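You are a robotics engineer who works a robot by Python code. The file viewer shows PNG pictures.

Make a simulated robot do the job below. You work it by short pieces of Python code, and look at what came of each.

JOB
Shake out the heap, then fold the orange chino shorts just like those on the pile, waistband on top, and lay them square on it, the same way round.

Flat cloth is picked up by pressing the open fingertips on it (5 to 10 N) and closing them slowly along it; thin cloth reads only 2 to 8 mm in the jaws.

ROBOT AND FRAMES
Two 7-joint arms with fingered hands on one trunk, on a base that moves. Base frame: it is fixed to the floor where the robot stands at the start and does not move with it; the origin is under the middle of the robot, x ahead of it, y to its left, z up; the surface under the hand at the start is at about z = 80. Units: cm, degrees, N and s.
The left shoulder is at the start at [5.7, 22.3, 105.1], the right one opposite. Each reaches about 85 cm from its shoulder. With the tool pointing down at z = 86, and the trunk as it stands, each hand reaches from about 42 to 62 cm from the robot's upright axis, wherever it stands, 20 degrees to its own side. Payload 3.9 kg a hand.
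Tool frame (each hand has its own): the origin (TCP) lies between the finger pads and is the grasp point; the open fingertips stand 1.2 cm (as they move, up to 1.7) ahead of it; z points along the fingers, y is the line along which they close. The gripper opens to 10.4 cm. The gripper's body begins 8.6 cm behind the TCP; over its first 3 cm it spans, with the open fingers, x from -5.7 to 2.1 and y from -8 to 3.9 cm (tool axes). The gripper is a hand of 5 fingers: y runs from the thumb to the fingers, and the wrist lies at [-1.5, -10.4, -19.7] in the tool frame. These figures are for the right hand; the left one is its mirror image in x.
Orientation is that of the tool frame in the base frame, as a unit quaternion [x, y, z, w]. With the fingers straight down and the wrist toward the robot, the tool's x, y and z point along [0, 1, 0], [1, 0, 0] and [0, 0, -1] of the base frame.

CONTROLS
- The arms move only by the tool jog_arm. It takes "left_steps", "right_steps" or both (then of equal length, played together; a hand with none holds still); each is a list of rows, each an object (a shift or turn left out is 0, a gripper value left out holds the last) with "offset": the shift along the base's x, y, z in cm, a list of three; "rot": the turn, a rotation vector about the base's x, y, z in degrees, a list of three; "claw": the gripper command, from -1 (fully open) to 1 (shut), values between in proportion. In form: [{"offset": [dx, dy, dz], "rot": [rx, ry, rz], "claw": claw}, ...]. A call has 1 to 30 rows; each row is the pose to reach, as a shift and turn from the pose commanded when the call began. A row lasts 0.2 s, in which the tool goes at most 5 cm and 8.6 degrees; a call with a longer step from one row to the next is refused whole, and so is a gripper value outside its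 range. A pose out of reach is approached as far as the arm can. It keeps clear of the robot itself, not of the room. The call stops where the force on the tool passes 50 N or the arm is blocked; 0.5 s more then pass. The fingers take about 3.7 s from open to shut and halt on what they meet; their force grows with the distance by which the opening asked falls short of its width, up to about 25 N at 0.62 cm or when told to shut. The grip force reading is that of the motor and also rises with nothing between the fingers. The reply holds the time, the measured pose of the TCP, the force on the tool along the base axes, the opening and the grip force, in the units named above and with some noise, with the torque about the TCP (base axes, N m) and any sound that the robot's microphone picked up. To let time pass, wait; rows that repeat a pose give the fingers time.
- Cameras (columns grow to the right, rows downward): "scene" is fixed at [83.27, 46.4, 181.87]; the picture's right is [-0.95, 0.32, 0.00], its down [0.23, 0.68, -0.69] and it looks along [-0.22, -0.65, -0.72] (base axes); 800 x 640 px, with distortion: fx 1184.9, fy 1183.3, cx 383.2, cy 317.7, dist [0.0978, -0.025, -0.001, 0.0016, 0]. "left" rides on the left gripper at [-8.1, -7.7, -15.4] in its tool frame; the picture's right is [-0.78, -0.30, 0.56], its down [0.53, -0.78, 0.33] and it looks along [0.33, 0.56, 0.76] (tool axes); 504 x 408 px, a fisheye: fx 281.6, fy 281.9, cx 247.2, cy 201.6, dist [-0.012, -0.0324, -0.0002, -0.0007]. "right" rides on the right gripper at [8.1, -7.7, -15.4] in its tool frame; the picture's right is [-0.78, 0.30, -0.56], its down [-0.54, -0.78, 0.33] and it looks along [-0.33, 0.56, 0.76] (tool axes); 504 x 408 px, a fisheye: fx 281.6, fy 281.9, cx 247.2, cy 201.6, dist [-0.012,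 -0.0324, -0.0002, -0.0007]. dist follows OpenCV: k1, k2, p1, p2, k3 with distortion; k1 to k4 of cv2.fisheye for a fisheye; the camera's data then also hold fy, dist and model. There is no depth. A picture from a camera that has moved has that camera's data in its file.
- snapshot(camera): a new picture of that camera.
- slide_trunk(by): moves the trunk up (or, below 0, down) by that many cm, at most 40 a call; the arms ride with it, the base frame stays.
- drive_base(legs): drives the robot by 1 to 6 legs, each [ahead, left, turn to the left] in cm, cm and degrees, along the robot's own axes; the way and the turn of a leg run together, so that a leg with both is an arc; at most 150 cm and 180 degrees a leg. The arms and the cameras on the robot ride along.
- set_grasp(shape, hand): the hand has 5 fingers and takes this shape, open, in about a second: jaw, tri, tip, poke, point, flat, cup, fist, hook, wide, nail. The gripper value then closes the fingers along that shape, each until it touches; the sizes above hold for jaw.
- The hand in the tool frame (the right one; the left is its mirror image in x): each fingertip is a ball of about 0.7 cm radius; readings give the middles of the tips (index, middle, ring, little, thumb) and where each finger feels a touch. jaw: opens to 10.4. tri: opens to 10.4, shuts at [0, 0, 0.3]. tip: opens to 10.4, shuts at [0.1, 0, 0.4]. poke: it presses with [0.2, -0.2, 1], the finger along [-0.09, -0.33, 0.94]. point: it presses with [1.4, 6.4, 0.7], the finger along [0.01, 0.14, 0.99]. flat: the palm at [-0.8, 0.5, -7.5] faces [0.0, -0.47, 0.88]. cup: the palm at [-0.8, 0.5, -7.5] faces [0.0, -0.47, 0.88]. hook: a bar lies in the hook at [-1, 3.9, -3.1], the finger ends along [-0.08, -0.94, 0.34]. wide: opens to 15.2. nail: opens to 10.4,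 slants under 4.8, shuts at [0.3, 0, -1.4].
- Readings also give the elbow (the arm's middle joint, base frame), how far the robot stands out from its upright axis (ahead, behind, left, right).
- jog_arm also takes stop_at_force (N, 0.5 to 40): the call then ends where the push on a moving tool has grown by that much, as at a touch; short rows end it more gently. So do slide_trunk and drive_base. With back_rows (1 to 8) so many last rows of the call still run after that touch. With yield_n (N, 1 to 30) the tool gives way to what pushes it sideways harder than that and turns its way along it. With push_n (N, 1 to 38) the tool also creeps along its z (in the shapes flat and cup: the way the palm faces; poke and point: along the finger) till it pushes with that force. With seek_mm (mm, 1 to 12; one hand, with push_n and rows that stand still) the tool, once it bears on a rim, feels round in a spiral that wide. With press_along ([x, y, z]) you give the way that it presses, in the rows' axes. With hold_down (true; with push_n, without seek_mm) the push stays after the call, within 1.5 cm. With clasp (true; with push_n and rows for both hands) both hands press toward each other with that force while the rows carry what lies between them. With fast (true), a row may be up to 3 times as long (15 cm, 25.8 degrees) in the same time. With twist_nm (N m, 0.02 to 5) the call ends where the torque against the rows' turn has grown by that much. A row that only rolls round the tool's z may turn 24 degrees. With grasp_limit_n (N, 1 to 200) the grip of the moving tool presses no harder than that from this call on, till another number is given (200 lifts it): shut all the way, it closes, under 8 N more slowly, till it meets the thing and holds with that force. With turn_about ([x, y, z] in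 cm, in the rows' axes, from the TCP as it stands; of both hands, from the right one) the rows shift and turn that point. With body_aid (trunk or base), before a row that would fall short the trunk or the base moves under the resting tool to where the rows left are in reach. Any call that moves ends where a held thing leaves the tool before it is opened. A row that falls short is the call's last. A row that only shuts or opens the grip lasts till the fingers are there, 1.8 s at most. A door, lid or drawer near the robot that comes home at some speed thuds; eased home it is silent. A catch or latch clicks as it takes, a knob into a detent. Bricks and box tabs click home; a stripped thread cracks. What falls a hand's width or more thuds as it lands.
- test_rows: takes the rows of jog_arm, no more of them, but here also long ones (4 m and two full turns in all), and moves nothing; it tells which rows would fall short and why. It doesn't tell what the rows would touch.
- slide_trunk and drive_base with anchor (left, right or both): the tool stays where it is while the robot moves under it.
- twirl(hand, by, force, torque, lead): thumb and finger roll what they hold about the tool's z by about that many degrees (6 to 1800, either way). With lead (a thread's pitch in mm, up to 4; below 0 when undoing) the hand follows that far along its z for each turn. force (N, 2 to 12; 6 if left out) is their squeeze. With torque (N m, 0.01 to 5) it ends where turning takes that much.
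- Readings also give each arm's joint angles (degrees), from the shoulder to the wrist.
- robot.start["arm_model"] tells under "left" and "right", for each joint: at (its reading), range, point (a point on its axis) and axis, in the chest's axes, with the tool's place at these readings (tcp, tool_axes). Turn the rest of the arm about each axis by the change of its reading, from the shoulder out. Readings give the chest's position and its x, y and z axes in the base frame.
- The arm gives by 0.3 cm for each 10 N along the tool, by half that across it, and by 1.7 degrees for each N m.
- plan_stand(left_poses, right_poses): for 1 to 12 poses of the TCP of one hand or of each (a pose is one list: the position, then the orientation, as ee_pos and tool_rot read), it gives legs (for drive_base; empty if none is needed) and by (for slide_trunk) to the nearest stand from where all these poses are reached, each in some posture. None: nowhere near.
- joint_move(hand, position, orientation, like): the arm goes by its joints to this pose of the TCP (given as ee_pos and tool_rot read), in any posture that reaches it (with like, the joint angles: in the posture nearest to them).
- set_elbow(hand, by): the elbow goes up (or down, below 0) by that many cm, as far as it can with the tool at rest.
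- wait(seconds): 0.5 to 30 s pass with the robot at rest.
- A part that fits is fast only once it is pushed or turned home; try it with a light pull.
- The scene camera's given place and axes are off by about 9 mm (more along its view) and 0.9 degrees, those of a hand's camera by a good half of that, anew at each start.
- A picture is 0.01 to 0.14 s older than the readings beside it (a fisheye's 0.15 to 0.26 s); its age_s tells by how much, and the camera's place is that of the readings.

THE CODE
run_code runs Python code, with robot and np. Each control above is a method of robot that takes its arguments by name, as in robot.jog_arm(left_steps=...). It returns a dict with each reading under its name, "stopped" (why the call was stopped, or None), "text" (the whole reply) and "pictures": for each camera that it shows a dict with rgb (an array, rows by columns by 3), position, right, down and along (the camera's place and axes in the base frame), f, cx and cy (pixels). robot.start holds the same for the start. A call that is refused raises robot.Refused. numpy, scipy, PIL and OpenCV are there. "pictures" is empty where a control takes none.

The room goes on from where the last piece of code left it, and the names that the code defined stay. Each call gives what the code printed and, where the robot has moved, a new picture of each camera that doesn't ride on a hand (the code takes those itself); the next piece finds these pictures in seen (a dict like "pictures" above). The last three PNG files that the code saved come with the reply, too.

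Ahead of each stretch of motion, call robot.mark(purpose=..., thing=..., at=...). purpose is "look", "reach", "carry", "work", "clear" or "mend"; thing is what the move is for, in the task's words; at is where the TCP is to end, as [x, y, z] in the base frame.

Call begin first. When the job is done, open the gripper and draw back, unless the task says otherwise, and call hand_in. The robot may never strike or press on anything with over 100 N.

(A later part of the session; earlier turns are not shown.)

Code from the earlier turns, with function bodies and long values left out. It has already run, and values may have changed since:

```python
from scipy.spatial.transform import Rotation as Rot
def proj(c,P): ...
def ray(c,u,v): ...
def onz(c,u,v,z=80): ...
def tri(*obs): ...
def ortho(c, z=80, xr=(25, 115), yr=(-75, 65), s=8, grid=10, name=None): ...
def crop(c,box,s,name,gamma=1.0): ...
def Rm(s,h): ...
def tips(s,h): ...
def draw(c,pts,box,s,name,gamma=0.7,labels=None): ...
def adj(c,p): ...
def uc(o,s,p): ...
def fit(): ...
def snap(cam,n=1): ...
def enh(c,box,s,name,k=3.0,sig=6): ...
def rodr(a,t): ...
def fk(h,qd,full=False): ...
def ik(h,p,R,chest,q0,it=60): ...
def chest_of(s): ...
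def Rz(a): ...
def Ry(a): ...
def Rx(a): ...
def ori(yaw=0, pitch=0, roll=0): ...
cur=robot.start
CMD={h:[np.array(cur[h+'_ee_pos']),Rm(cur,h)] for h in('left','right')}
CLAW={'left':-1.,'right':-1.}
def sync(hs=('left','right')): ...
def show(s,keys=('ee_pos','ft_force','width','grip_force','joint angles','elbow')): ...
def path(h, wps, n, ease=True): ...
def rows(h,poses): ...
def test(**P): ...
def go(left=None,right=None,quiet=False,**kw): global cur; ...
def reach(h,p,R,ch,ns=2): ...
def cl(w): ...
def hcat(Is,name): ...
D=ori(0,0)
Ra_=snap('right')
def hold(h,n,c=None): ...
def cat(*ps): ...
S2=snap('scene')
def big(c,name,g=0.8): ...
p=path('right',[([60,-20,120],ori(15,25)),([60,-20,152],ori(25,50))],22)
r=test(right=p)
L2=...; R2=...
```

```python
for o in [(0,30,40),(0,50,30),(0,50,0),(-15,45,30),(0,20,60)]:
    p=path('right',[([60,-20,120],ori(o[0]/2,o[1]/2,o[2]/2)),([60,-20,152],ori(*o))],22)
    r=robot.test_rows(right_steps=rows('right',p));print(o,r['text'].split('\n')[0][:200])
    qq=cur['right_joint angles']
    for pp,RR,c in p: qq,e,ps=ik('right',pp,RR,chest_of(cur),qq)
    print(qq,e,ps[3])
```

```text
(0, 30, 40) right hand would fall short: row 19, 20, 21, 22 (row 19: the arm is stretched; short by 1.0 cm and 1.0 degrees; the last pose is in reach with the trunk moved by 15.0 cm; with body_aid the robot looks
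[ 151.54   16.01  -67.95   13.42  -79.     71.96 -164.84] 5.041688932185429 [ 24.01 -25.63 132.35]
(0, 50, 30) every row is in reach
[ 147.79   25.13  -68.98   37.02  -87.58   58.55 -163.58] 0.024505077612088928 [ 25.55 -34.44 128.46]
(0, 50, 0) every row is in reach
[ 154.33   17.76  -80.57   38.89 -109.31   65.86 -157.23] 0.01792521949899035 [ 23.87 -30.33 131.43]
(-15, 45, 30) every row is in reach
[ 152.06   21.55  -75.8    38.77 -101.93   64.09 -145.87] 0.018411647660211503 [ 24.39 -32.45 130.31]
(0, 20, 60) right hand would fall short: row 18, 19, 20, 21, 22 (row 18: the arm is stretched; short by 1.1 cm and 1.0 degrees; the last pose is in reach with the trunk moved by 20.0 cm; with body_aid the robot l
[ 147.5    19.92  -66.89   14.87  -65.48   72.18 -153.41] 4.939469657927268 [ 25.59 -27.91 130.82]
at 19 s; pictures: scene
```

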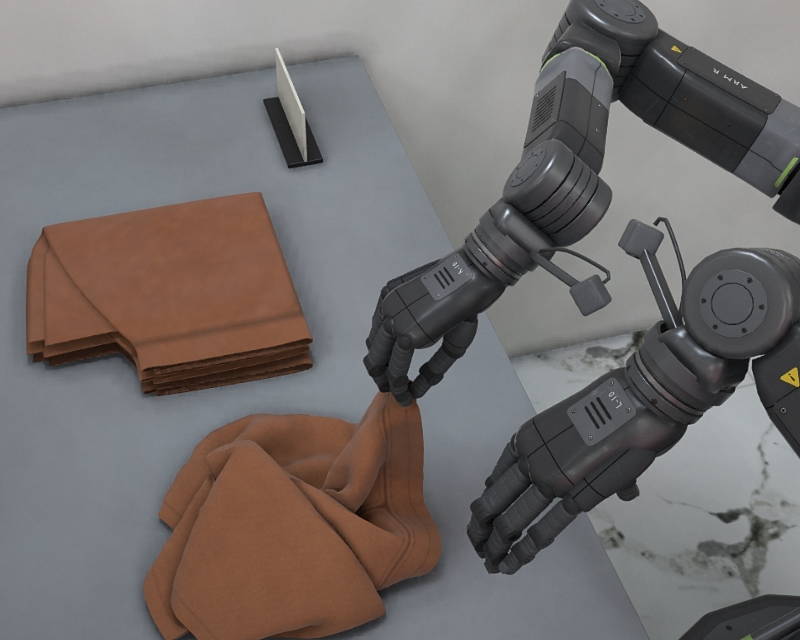

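```python
p=path('right',[([60,-20,120],ori(-5,25,8)),([60,-20,152],ori(-10,50,15))],22)
r=test(right=p)
if 'every row' in r['text']:
    robot.mark(purpose='work',thing='heap: lift the shorts by a waist corner to shake them out',at=[60,-20,152])
    go(right=p)
    R2=snap('right',2);L2=snap('left',2)
    big(R2,'r.png');big(L2,'l.png')
```

```text
every row is in reach
right fingertips at the last pose, as now bent (base frame): [[60.8, -19.6, 152.2], [60.9, -21.3, 152.1], [60.3, -22.7, 151.6], [59.5, -24.4, 152.2], [59.7, -19.9, 151.4]]
stopped: None t 25.0
left {'ee_pos': [53.55, 2.51, 109.61], 'ft_force': [0.1, -0.1, -0.1], 'width': 10.37, 'grip_force': 0.1, 'joint angles': [123.1, 18.7, -76.5, 88.4, 76.9, -98.5, 67.2], 'elbow': [34.6, 31.0, 118.2]}
right {'ee_pos': [59.85, -20.05, 151.51], 'ft_force': [0.1, 0.3, -2.5], 'width': 0.3, 'grip_force': 25.4, 'joint angles': [153.4, 20.9, -78.8, 43.5, -109.4, 65.9, -147.3], 'elbow': [23.9, -32.2, 130.7]}
[-0.46, -0.01, -0.1] [2.04, -0.08, 105.76] [-17.6, 21.6]
at 28 s; pictures: scene, r.png, l.png
```

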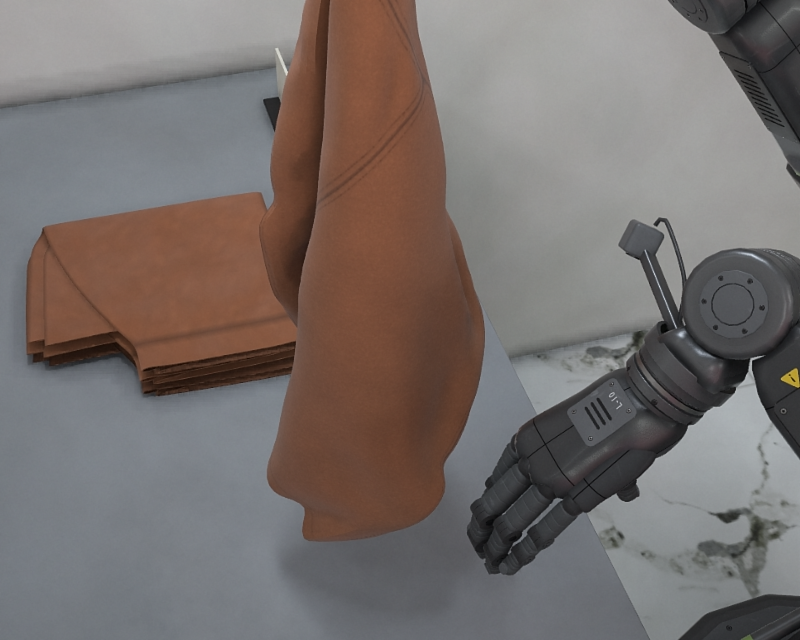

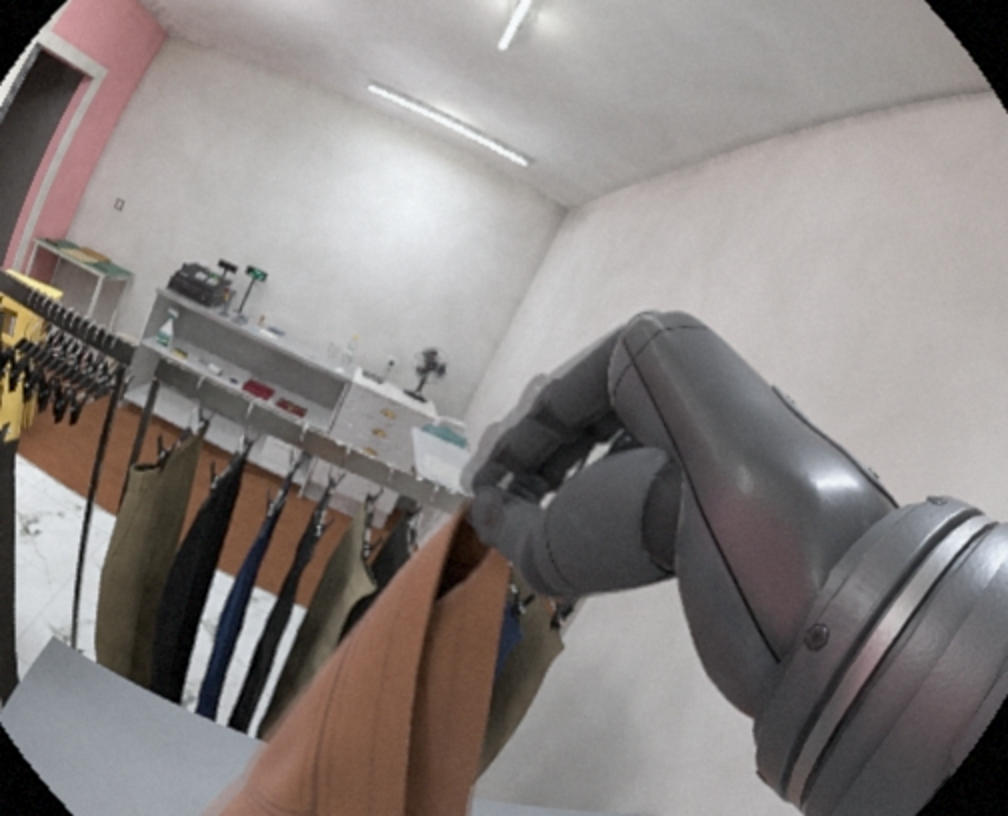

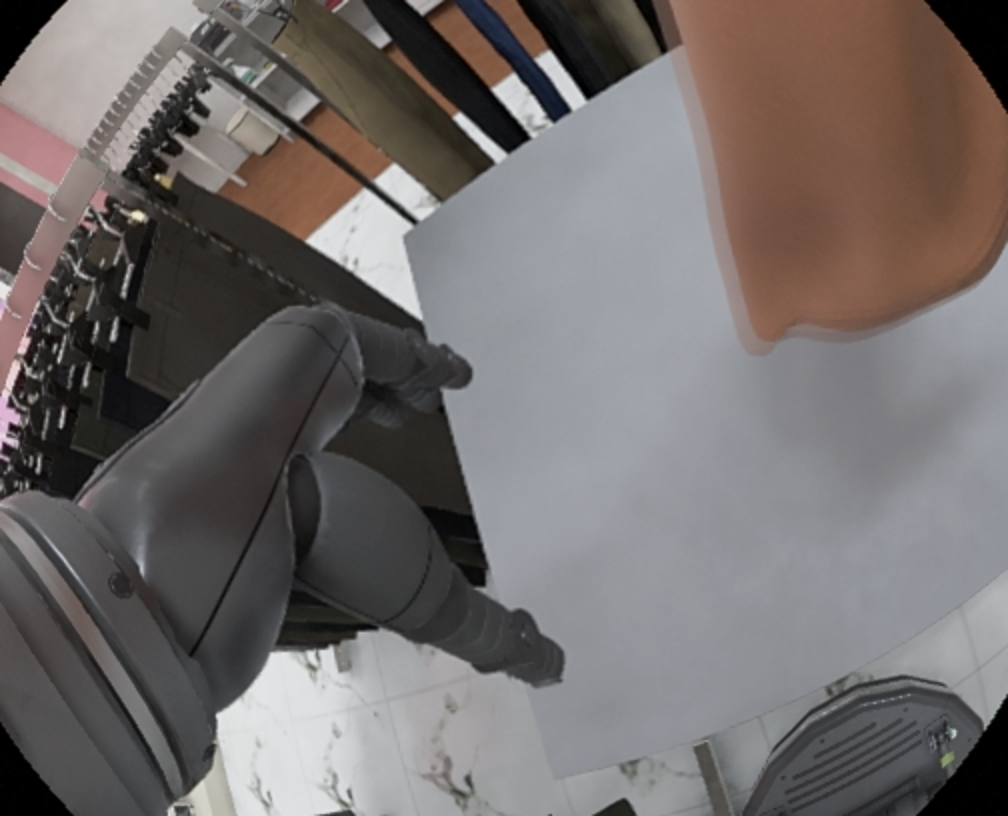

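```python
S3=snap('scene',3);R3=snap('right',3);L3=snap('left',3)
enh(S3,(220,0,540,580),2,'a.png',3,3)
hcat([enh(R3,(60,200,330,408),4,'t.png',2,3),enh(L3,(320,0,504,208),4,'t.png',2,3)],'b.png')
for z in(150,140,130,120,110,100,90,80): print(z,proj(S3,[60,-20,z]),proj(L3,[60,-20,z]),proj(R3,[60,-20,z]))
```

```text
150 [[ 373.36 -145.3 ]] [[-10000. -10000.]] [[233.42 270.98]]
140 [[372.78   4.96]] [[-10000. -10000.]] [[183.31 362.  ]]
130 [[372.33 128.22]] [[-10000. -10000.]] [[153.37 413.74]]
120 [[371.97 231.63]] [[396.8  -67.76]] [[136.04 442.42]]
110 [[371.67 319.98]] [[432.18  31.29]] [[125.51 459.18]]
100 [[371.41 396.57]] [[439.69 102.73]] [[118.73 469.6 ]]
90 [[371.2  463.75]] [[439.26 148.02]] [[114.12 476.45]]
80 [[371.01 523.26]] [[437.05 177.61]] [[110.84 481.17]]
at 35 s; pictures: a.png, t.png, b.png
```

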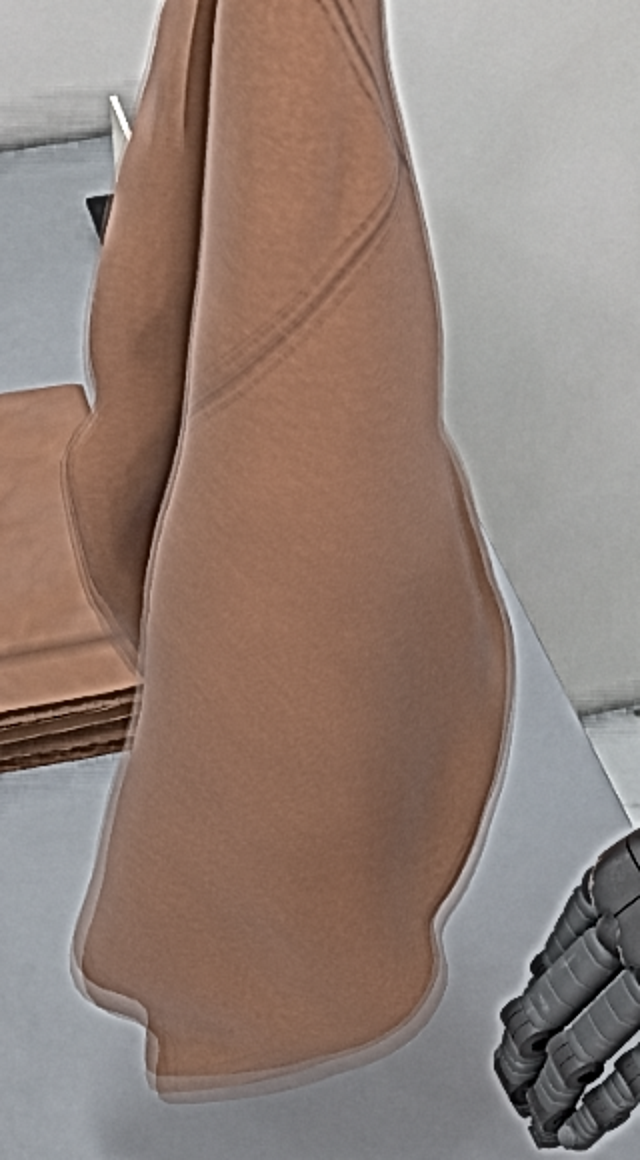

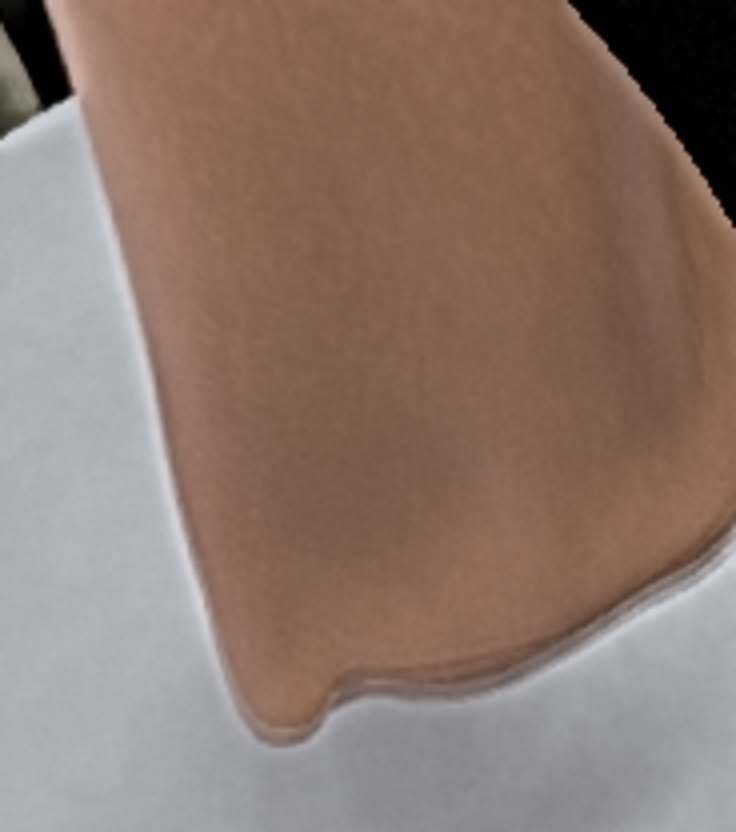

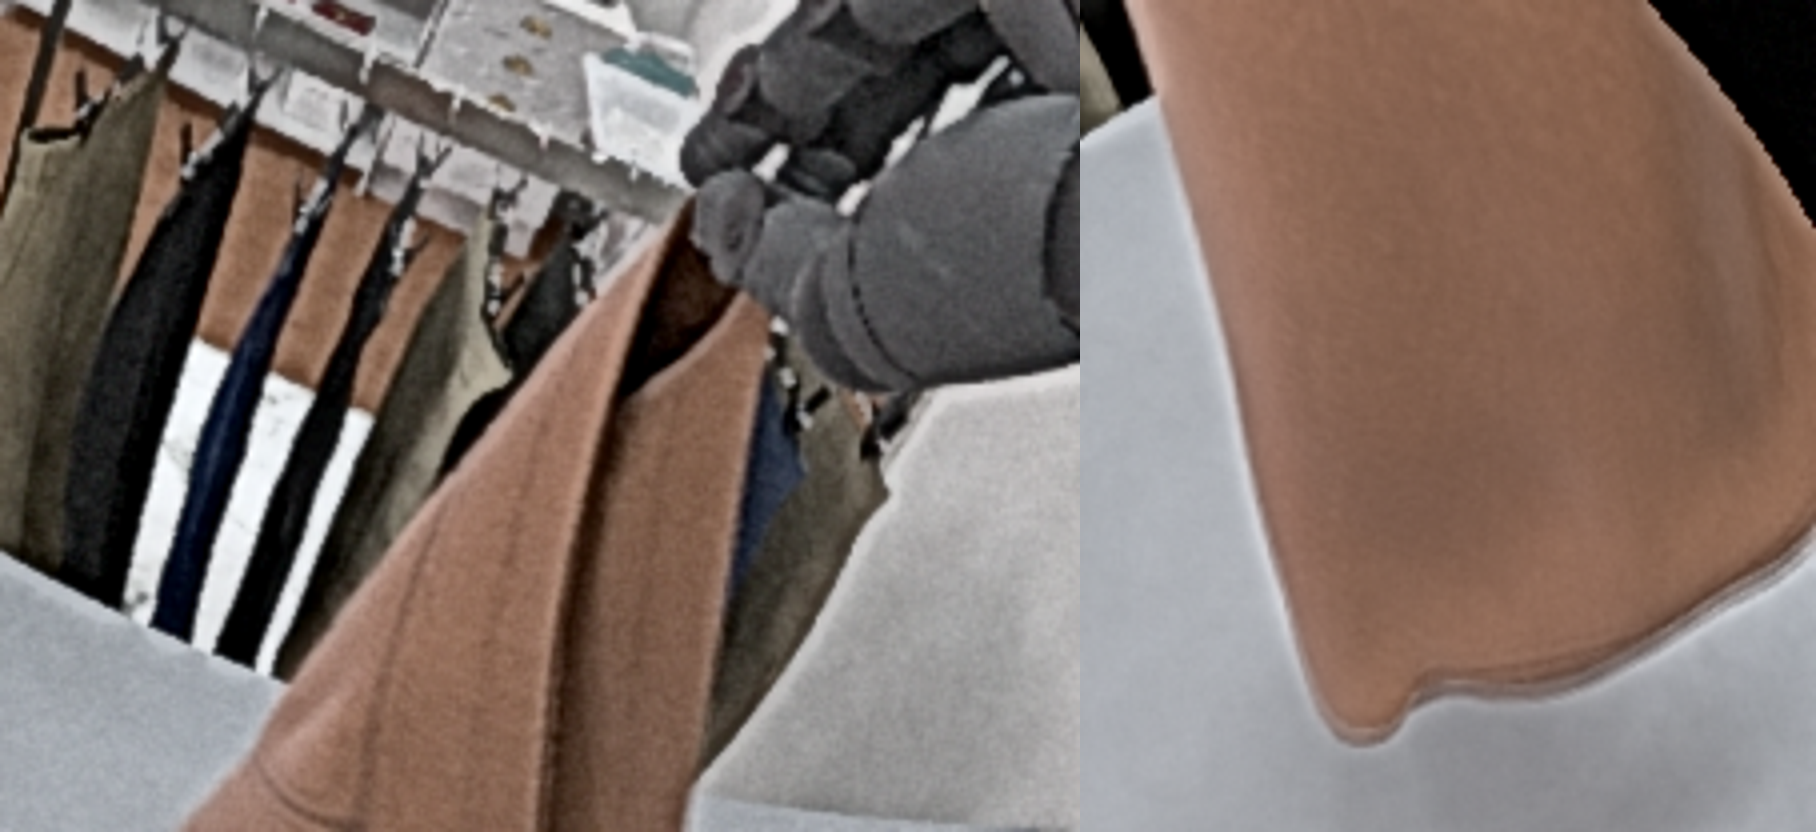

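```python
def sim(h,p,ch=None,q0=None,verbose=True):
    qq=cur[h+'_joint angles'] if q0 is None else q0;ch=ch or chest_of(cur);em=0
    for pp,RR,c in p:
        qq,e,ps=ik(h,pp,RR,ch,qq);em=max(em,e)
    if verbose: print('  ',h,qq.round(0),'err',round(em,1),'elbow',ps[3].round(0),'wrist',ps[5].round(0))
    return qq,em
def tr(**P):
    r=robot.test_rows(**{h+'_steps':rows(h,p) for h,p in P.items()});t=[l for l in r['text'].split('\n') if 'fingertips' not in l];print('  ',' | '.join(t)[:330]);return 'every row is in reach' in r['text']
for pos,o in [([60,-24,146],(-60,45,0)),([60,-24,146],(-80,40,0)),([60,-24,146],(-80,30,-20)),([60,-24,146],(-100,30,-40)),([62,-24,146],(-90,10,-70)),([62,-24,146],(-70,30,-60))]:
    p=path('right',[(pos,ori(*o))],22);print(pos,o);tr(right=p);sim('right',p)
for pos,o in [([46,-6,112],(45,0,-80)),([44,-10,112],(70,0,-80)),([44,-10,112],(30,20,-70)),([44,-10,112],(0,45,-45))]:
    p=path('left',[(pos,ori(*o))],22);print(pos,o);tr(left=p);sim('left',p)
```

```text
[60, -24, 146] (-60, 45, 0)
   right hand would fall short: row 18, 19, 20, 21, 22 (row 18: the arm is stretched; short by 0.3 cm and 3.0 degrees; the last pose is in reach with the trunk moved by 15.0 cm; with body_aid the robot looks for a place from which the rows are in reach)
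   right [ 149.   -9. -107.   10. -136.   90. -133.] err 2.1 elbow [ 27. -13. 128.] wrist [ 47.  -6. 150.]
[60, -24, 146] (-80, 40, 0)
   right hand would fall short: row 12, 13, 14, 15, 16, 17, 18, 19, 20, 21, 22 (row 12: joint 4 at its end (1 is at the shoulder); short by 0.3 cm and 5.0 degrees; no clear posture reaches the last pose from here; it does with the base 10.0 cm ahead and 0.0 to the left and the trunk moved by 15.0; with body_aid the robot looks for 
   right [ 151.   -8. -125.   20. -126.  102. -121.] err 6.0 elbow [ 28. -13. 127.] wrist [ 48.  -5. 149.]
[60, -24, 146] (-80, 30, -20)
   right hand would fall short: row 8, 9, 10, 11, 12, 13, 14, 15, 16, 17, 18, 19, 20, 21, 22 (row 8: the arm is stretched; short by 0.3 cm and 5.0 degrees; no clear posture reaches the last pose from here; it does with the base 14.1 cm ahead and 14.1 to the left and the trunk moved by 15.0; with body_aid the robot looks for a place
   right [ 152.  -10. -139.   20. -112.  108. -132.] err 11.1 elbow [ 29. -13. 127.] wrist [ 49.  -5. 148.]
[60, -24, 146] (-100, 30, -40)
   right hand would fall short: row 6, 7, 8, 9, 10, 11, 12, 13, 14, 15, 16, 17, 18, 19, 20, 21, 22 (row 6: the arm is stretched; short by 0.3 cm and 6.0 degrees; no clear posture reaches the last pose from here; it does with the base 45.0 cm ahead and 0.0 to the left; with body_aid the robot looks for a place from which the rows ar
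   right [ 143.  -10. -143.   20. -136.  112. -152.] err 17.7 elbow [ 32. -13. 123.] wrist [ 55.  -5. 141.]
[62, -24, 146] (-90, 10, -70)
   right hand would fall short: row 4, 5, 6, 7, 8, 9, 10, 11, 12, 13, 14, 15, 16, 17, 18, 19, 20, 21, 22 (row 4: the arm is stretched; short by 0.1 cm and 4.0 degrees; no clear posture reaches the last pose from here; it does with the base 45.0 cm ahead and 0.0 to the left; with body_aid the robot looks for a place from which the r
   right [ 142.   -9. -143.   20. -132.  112. -166.] err 22.2 elbow [ 32. -13. 123.] wrist [ 56.  -6. 140.]
[62, -24, 146] (-70, 30, -60)
   right hand would fall short: row 6, 7, 8, 9, 10, 11, 12, 13, 14, 15, 16, 17, 18, 19, 20, 21, 22 (row 6: joint 4 at its end (1 is at the shoulder); short by 0.2 cm and 6.0 degrees; no clear posture reaches the last pose from here; it does with the base 30.0 cm ahead and 0.0 to the left and the trunk moved by 15.0; with body_aid t
   right [ 142.  -11. -143.   20. -134.  109. -164.] err 14.1 elbow [ 32. -13. 123.] wrist [ 56.  -4. 140.]
[46, -6, 112] (45, 0, -80)
   every row is in reach
   left [ 107.   13.  -76.  130.   21. -112.  169.] err 0.2 elbow [ 38.  28. 110.] wrist [ 25.   1. 114.]
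[44, -10, 112] (70, 0, -80)
   left hand would fall short: row 16, 17, 18, 19, 20, 21, 22 (row 16: joint 6, 7 at its end (1 is at the shoulder); short by 0.4 cm and 2.0 degrees; another posture of the arm reaches the last pose; with body_aid the robot looks for a place from which the rows are in reach)
   left [ 116.    4.  -80.  117.   29. -112.  169.] err 8.8 elbow [ 37.  23. 115.] wrist [ 27.  -5. 116.]
[44, -10, 112] (30, 20, -70)
   every row is in reach
   left [ 110.   13.  -79.  131.   18. -101.  149.] err 0.0 elbow [ 38.  28. 111.] wrist [ 24.   1. 113.]
[44, -10, 112] (0, 45, -45)
   every row is in reach
   left [105.  23. -76. 133.  16. -77. 112.] err 0.0 elbow [ 37.  34. 109.] wrist [ 27.   5. 114.]
at 37 s; pictures: scene
```

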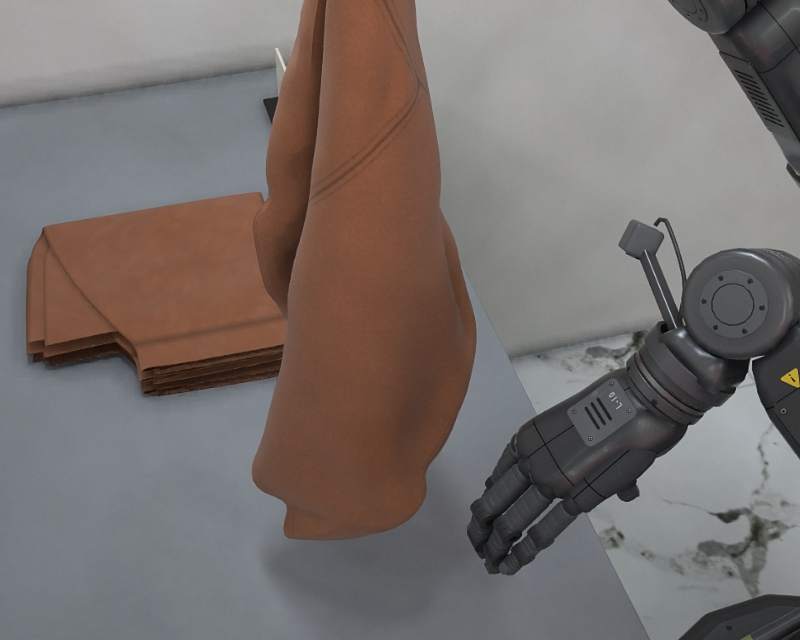

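```python
pr=path('right',[([60,-24,146],ori(-52,45,8))],22)
pl=path('left',[([42,-9,112],ori(32,18,-70),cl(7))],22)
if tr(left=pl,right=pr):
    robot.mark(purpose='reach',thing='other waist corner of the shorts',at=[42,-9,112])
    go(left=pl,right=pr)
    L3=snap('left');R3=snap('right');S3=snap('scene')
    big(L3,'l.png');big(R3,'r.png')
```

```text
every row is in reach
stopped: None t 42.8
left {'ee_pos': [41.94, -8.9, 112.1], 'ft_force': [-0.6, 0.1, 0.5], 'width': 7.1, 'grip_force': 0.0, 'joint angles': [112.2, 12.0, -78.1, 134.9, 22.9, -107.5, 153.4], 'elbow': [37.3, 27.2, 112.7]}
right {'ee_pos': [59.82, -24.0, 145.56], 'ft_force': [0.2, 0.3, -2.1], 'width': 0.2, 'grip_force': 24.9, 'joint angles': [153.9, 4.6, -100.7, 34.6, -130.8, 91.6, -124.5], 'elbow': [25.1, -23.0, 131.7]}
[-0.46, -0.01, -0.1] [2.01, -0.04, 105.79] [-17.6, 21.6]
at 43 s; pictures: scene, l.png, r.png
```

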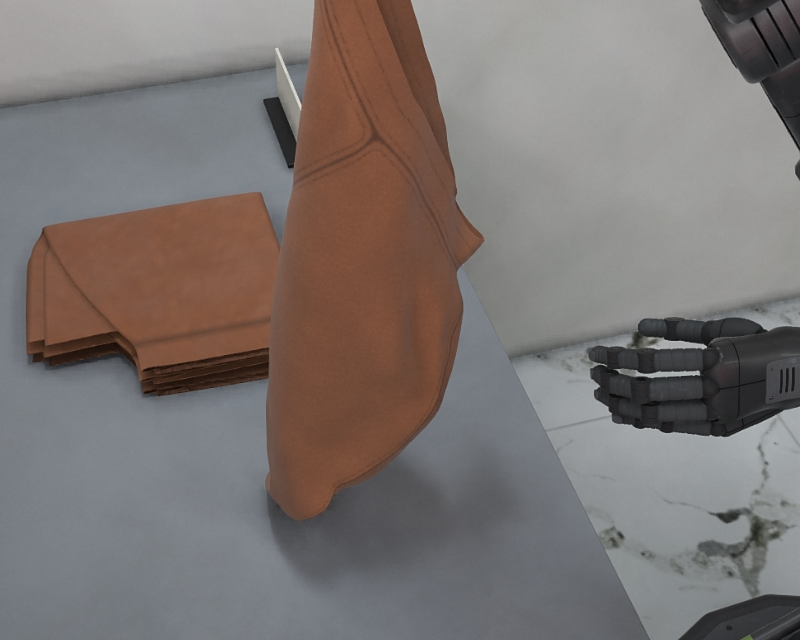

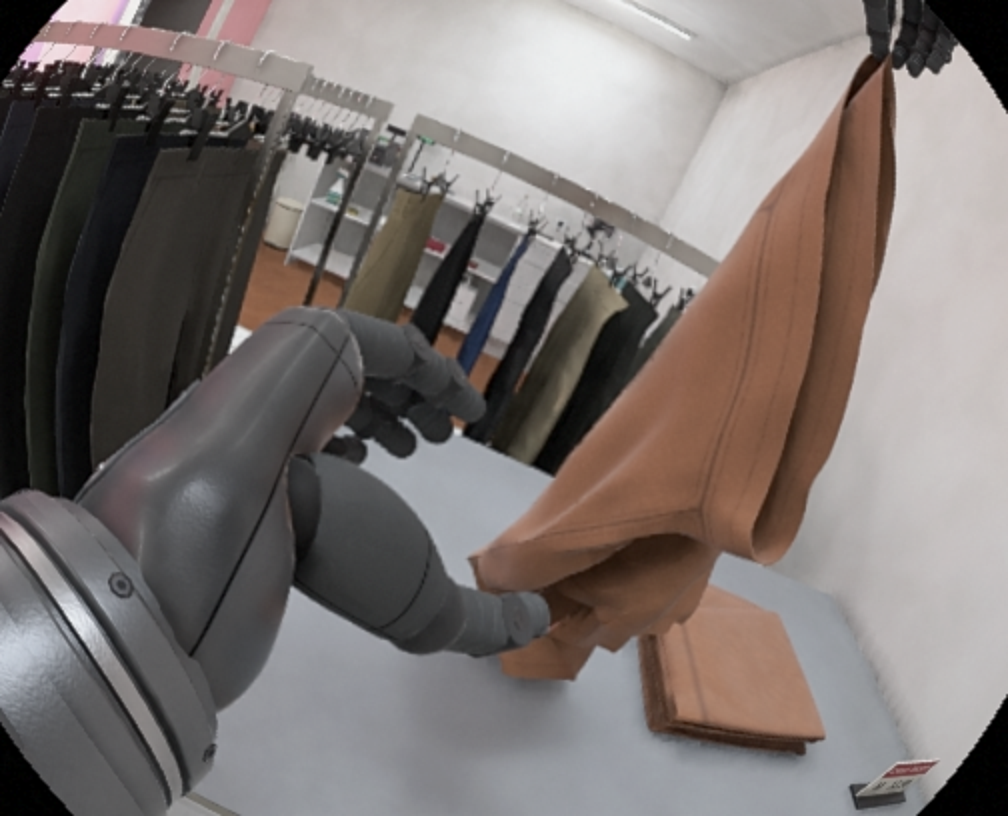

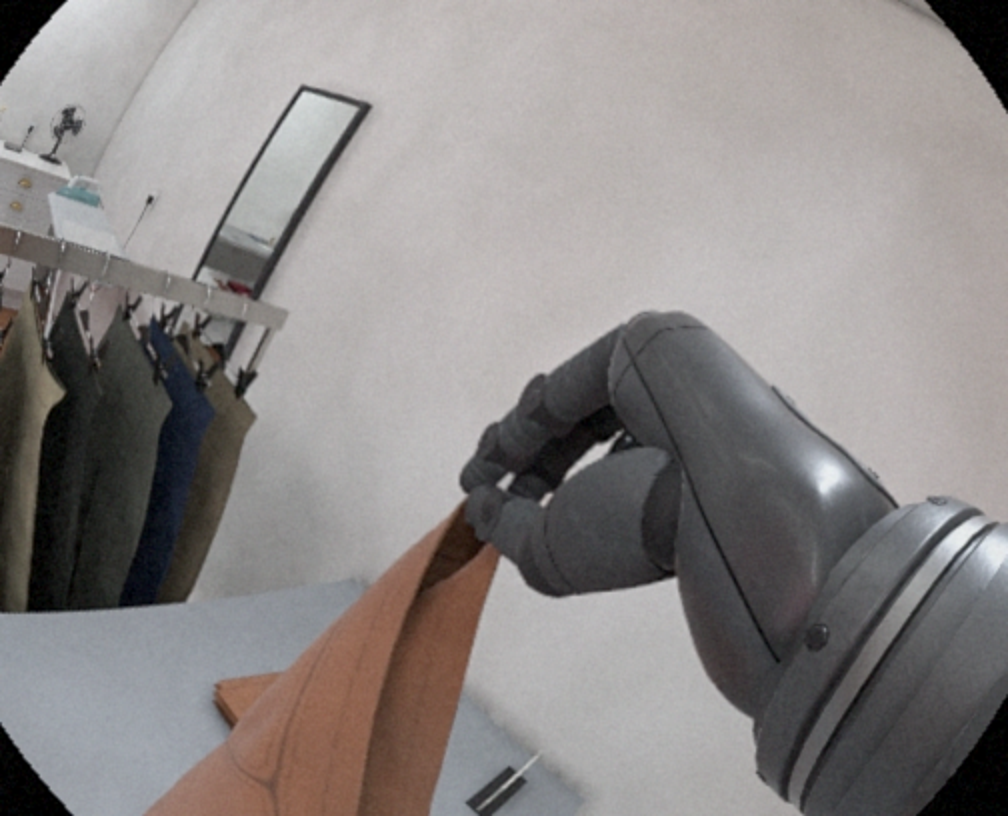

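```python
L4=snap('left');S4=snap('scene')
hcat([crop(L4,(300,200,440,340),6,'t.png',0.7),crop(S4,(400,170,540,310),6,'t.png',0.7)],'a.png')
print(tri((L3,377.5,280),(S3,484,239)),tri((L3,350,256),(S3,458,268)))
```

```text
(array([ 47.57, -25.27, 111.13]), [0.02, 0.02]) (array([ 51.11, -22.65, 110.96]), [0.04, 0.04])
at 43 s; pictures: t.png, a.png
```

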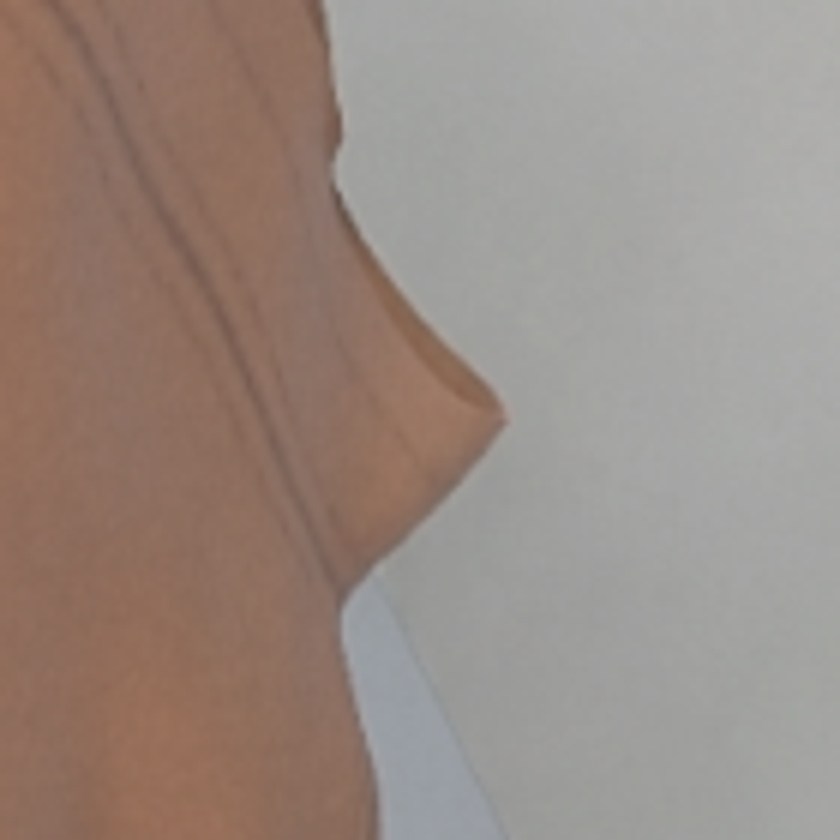

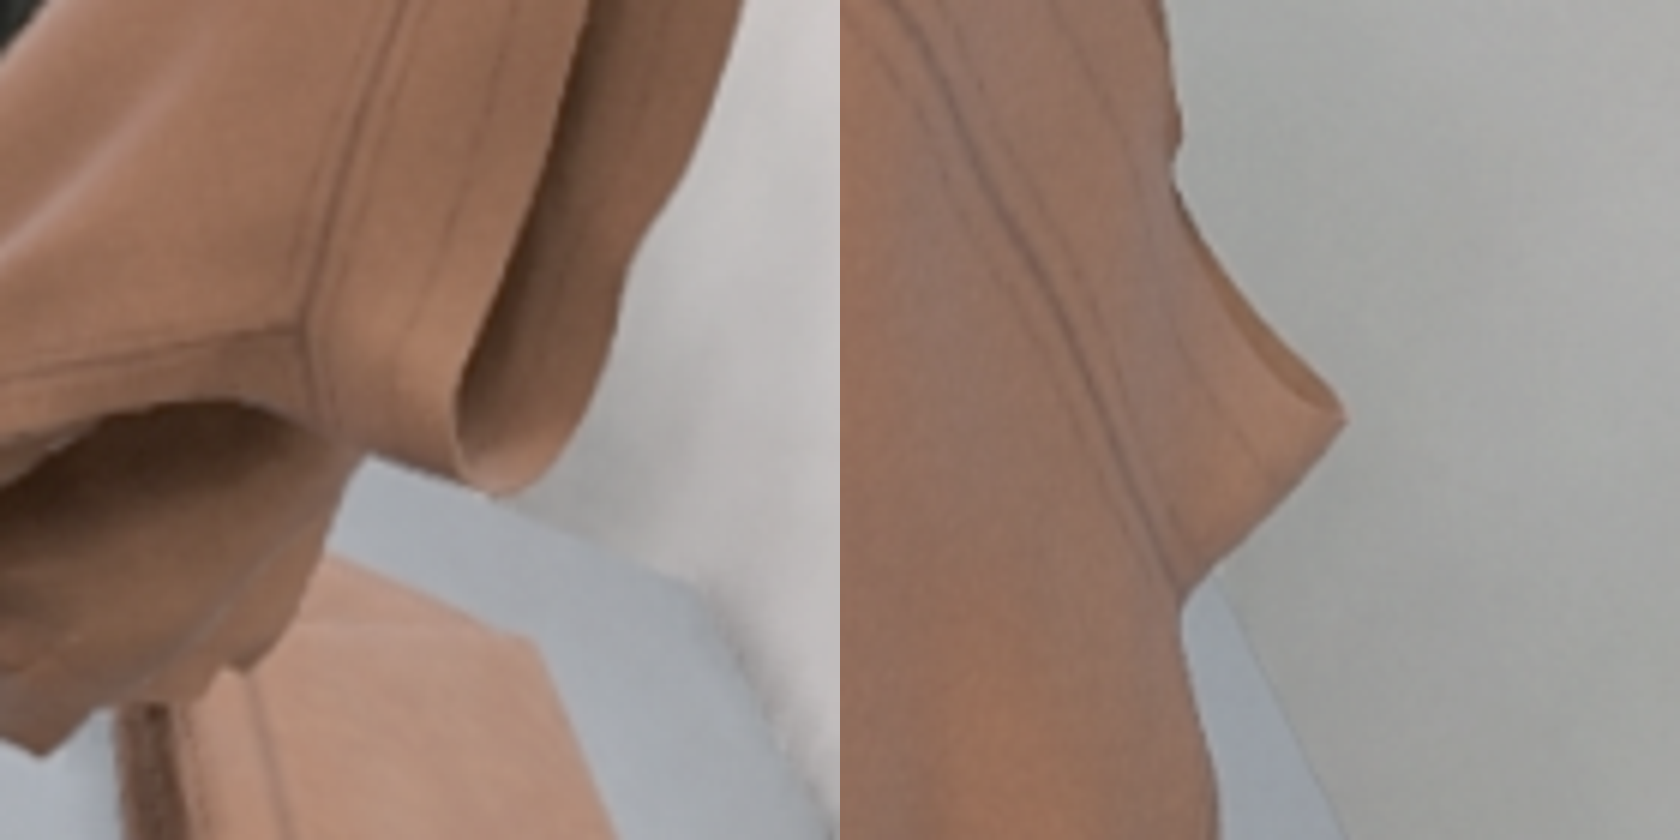

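```python
print(tri((L4,382.8,282),(S4,483.7,239.5)),tri((L4,355.3,272),(S4,457,269.5)))
for yaw in(-95,-85,-75):
  for xx in (41,):
    p=path('left',[([41,-16,113],ori(-35,60,0)),([xx,-25,112],ori(yaw,0,88)),([49.5,-24.5,112],ori(yaw,0,88))],30);print(yaw);tr(left=p);sim('left',p)
print(rows('left',p)[:3])
```

```text
(array([ 47.39, -25.73, 111.03]), [0.27, 0.27]) (array([ 50.52, -24.16, 109.48]), [0.12, 0.12])
-95
   every row is in reach
   left [ 157.  -16. -121.   99.   23.  -46.   55.] err 0.0 elbow [ 23.  12. 131.] wrist [ 31. -12. 114.]
-85
   every row is in reach
   left [ 150.  -18. -112.   95.   35.  -59.   37.] err 0.0 elbow [ 26.  11. 128.] wrist [ 29. -16. 114.]
-75
   left hand would fall short: row 22, 23, 24, 25, 26, 27, 28, 29, 30 (row 22: the arm would meet the robot's body; short by 0.5 cm and 6.0 degrees; another posture of the arm reaches the last pose; with body_aid the robot looks for a place from which the rows are in reach)
   left [124. -19. -91.  88.  24. -82.   9.] err 1.4 elbow [ 34.  10. 118.] wrist [ 28. -20. 114.]
[{'offset': [-0.08037173429527655, -0.40245641626111883, 0.09591126273750206], 'rot': [2.984532982888142, -2.079528706988153, -0.8252563699308415], 'claw': -0.34615384615384603}, {'offset': [-0.16297799831812654, -0.8133183672808233, 0.1907035182326382], 'rot': [6.038516875021021, -4.207448623029423, -1.669716684190765], 'claw': -0.34615384615384603}, {'offset': [-0.2489445213443986, -1.2413901415875515, 0.2857668309018351], 'rot': [9.228367247646942, -6.430036029134521, -2.5517455825909385], 'claw': -0.34615384615384603}]
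at 43 s; pictures: scene
```

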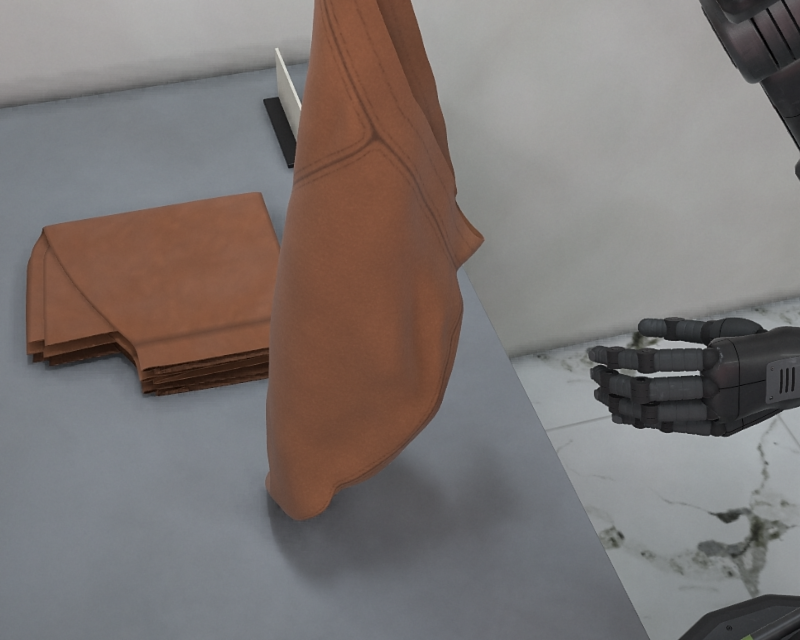

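```python
def mx(h,p):
    P=[(CMD[h][0],CMD[h][1],0)]+p
    return max(np.linalg.norm(P[i+1][0]-P[i][0]) for i in range(len(p))),max(np.degrees(Rot.from_matrix(P[i+1][1]@P[i][1].T).magnitude()) for i in range(len(p)))
G=ori(-85,0,82)
p=path('left',[([41.5,-17,112.5],ori(-35,62,0)),([43,-25.4,112.3],G)],28);print(mx('left',p))
if tr(left=p) and mx('left',p)[1]<8.6:
    robot.mark(purpose='reach',thing='other waist corner of the shorts',at=[50.3,-24.4,111.4])
    go(left=p)
    L4=snap('left');S4=snap('scene')
    big(L4,'l.png');print(tips(cur,'left'))
```

```text
(np.float64(0.7893127728123596), np.float64(7.349388554869468))
   every row is in reach
stopped: None t 50.0
left {'ee_pos': [42.87, -25.33, 112.45], 'ft_force': [-0.4, 0.2, 0.7], 'width': 7.1, 'grip_force': 0.0, 'joint angles': [138.0, -15.1, -92.2, 99.5, 37.9, -75.0, 20.8], 'elbow': [30.2, 11.8, 124.4]}
right {'ee_pos': [59.85, -24.07, 145.53], 'ft_force': [0.6, 0.2, -2.6], 'width': 0.2, 'grip_force': 25.1, 'joint angles': [153.9, 4.2, -100.7, 33.7, -130.7, 91.4, -124.9], 'elbow': [25.2, -22.8, 131.6]}
[-0.46, -0.01, -0.1] [2.01, -0.14, 105.73] [-17.6, 21.6]
[[ 43.61 -29.63 111.78]
 [ 43.82 -29.48 113.43]
 [ 43.7  -29.58 115.17]
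 [ 42.63 -29.78 116.89]
 [ 42.79 -21.06 112.41]]
at 50 s; pictures: scene, l.png
```

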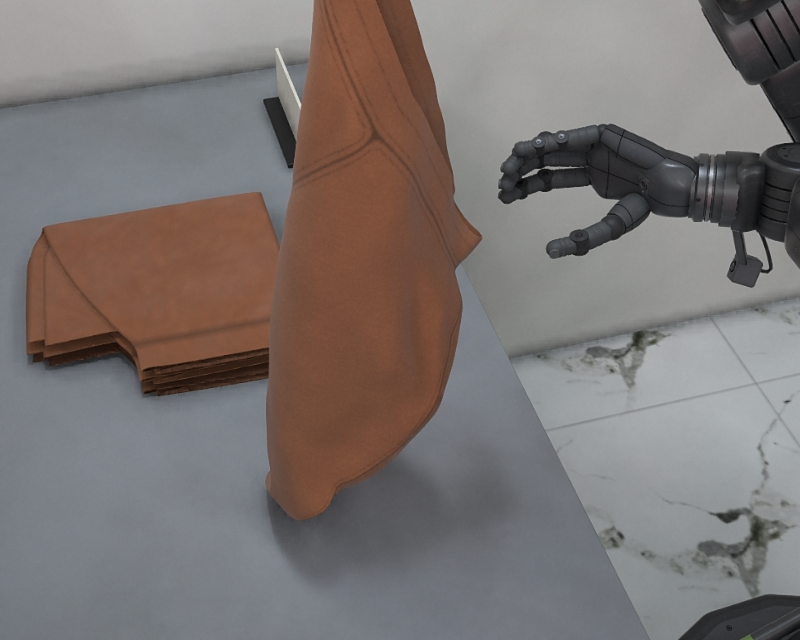

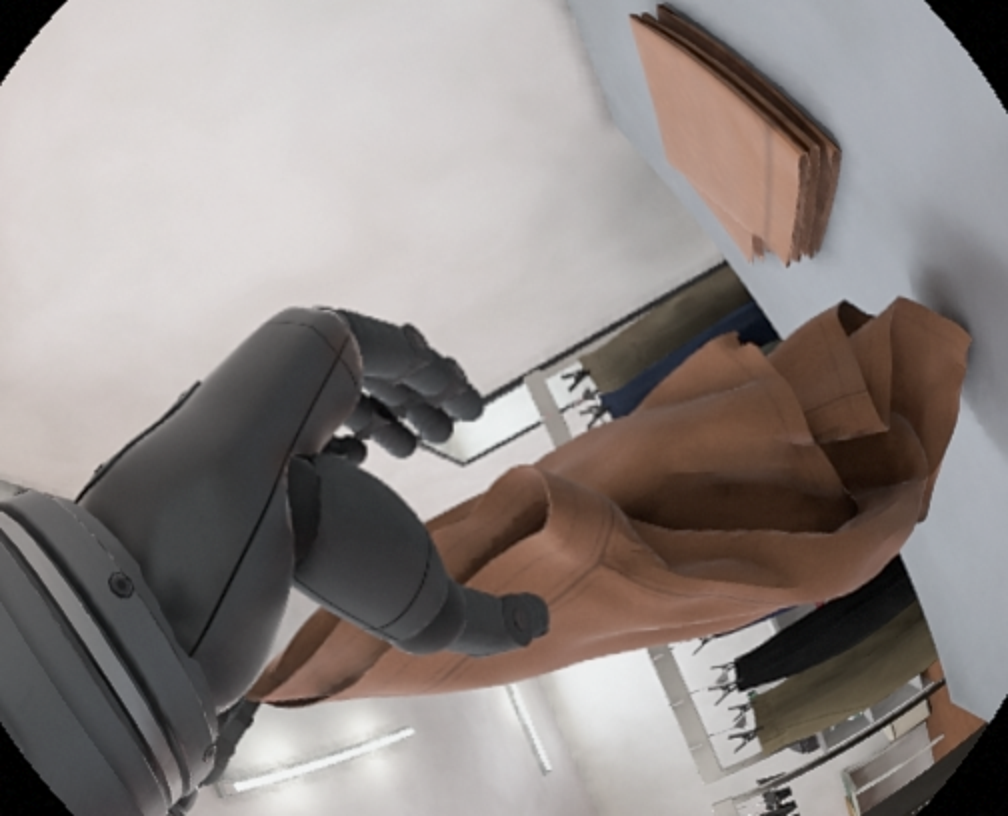

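```python
print(tri((L4,270.5,235),(S4,481,238)),tri((L4,307,252),(S4,455,268)))
tgt=np.array([50.8,-24.3,111.3])
T=tips(cur,'left')+tgt-cur['left_ee_pos']
pts=np.vstack([T,tgt])
hcat([draw(L4,pts,(200,170,360,330),5,'t.png'),draw(S4,pts,(400,150,560,310),5,'t.png')],'a.png')
```

```text
(array([ 47.1 , -26.76, 110.59]), [0.53, 0.53]) (array([ 50.34, -24.99, 109.04]), [0.26, 0.26])
at 50 s; pictures: t.png, a.png
```

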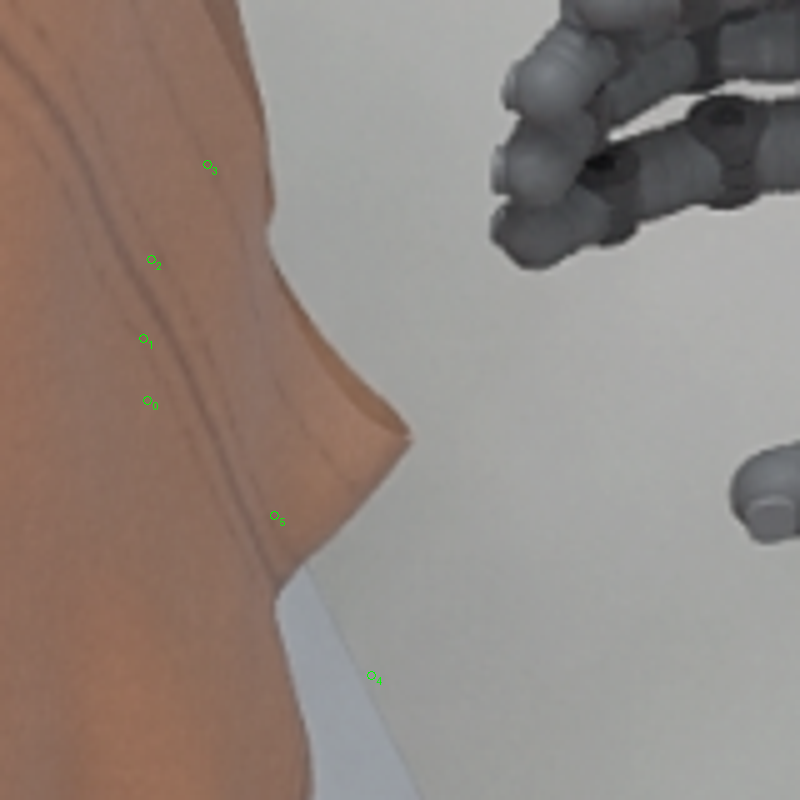

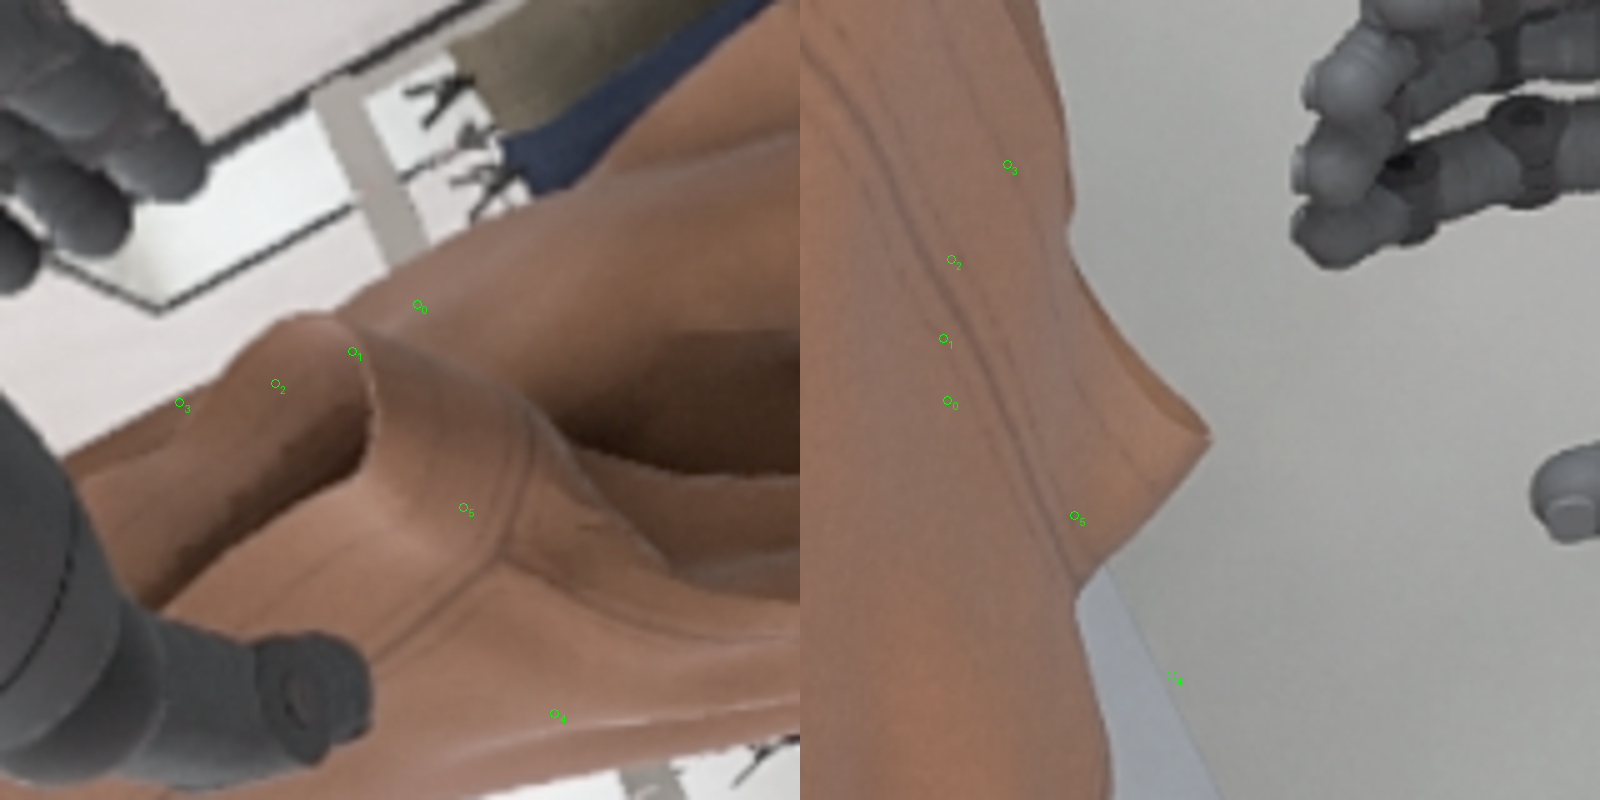

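```python
G2=G@Rz(0)
for sgn in(1,-1):
    Gt=G@Rz(20*sgn)
    if Gt[2,1]<-0.1: G2=Gt
print(G2[:,1],G2[:,2])
p=path('left',[([47,-25.3,112.2],G@Rz(0)@Rot.from_rotvec(0.6*Rot.from_matrix(G.T@G2).as_rotvec()).as_matrix()),([50.8,-24.6,111.8],G2)],8)
p+= [(p[-1][0],G2,c) for c in (0.3,1.0,1.0)]
if tr(left=p):
    go(left=p)
    L5=snap('left');S5=snap('scene')
    hcat([crop(L5,(170,150,330,310),5,'t.png',0.7),crop(S5,(400,150,560,310),5,'t.png',0.7)],'a.png');print(cur['left_fingertips'])
```

```text
[ 0.03 -0.94 -0.34] [ 0.99  0.09 -0.14]
   every row is in reach
stopped: None t 54.1
left {'ee_pos': [50.64, -24.53, 111.9], 'ft_force': [-0.2, 0.2, 0.8], 'width': 1.41, 'grip_force': 25.3, 'joint angles': [131.6, -12.2, -91.5, 86.4, 49.6, -64.4, -13.6], 'elbow': [32.6, 13.4, 121.8]}
right {'ee_pos': [59.86, -24.07, 145.52], 'ft_force': [0.3, -0.2, -2.6], 'width': 0.2, 'grip_force': 24.7, 'joint angles': [154.0, 4.2, -100.6, 33.8, -130.7, 91.4, -124.9], 'elbow': [25.2, -22.8, 131.6]}
[-0.46, -0.01, -0.1] [2.05, -0.14, 105.71] [-17.6, 21.6]
[[-0.59, 1.11, 0.32], [1.17, 1.0, 0.1], [2.86, 0.94, 0.02], [4.24, 1.2, -1.19], [-0.16, -0.16, -0.28]]
at 56 s; pictures: scene, t.png, a.png
```

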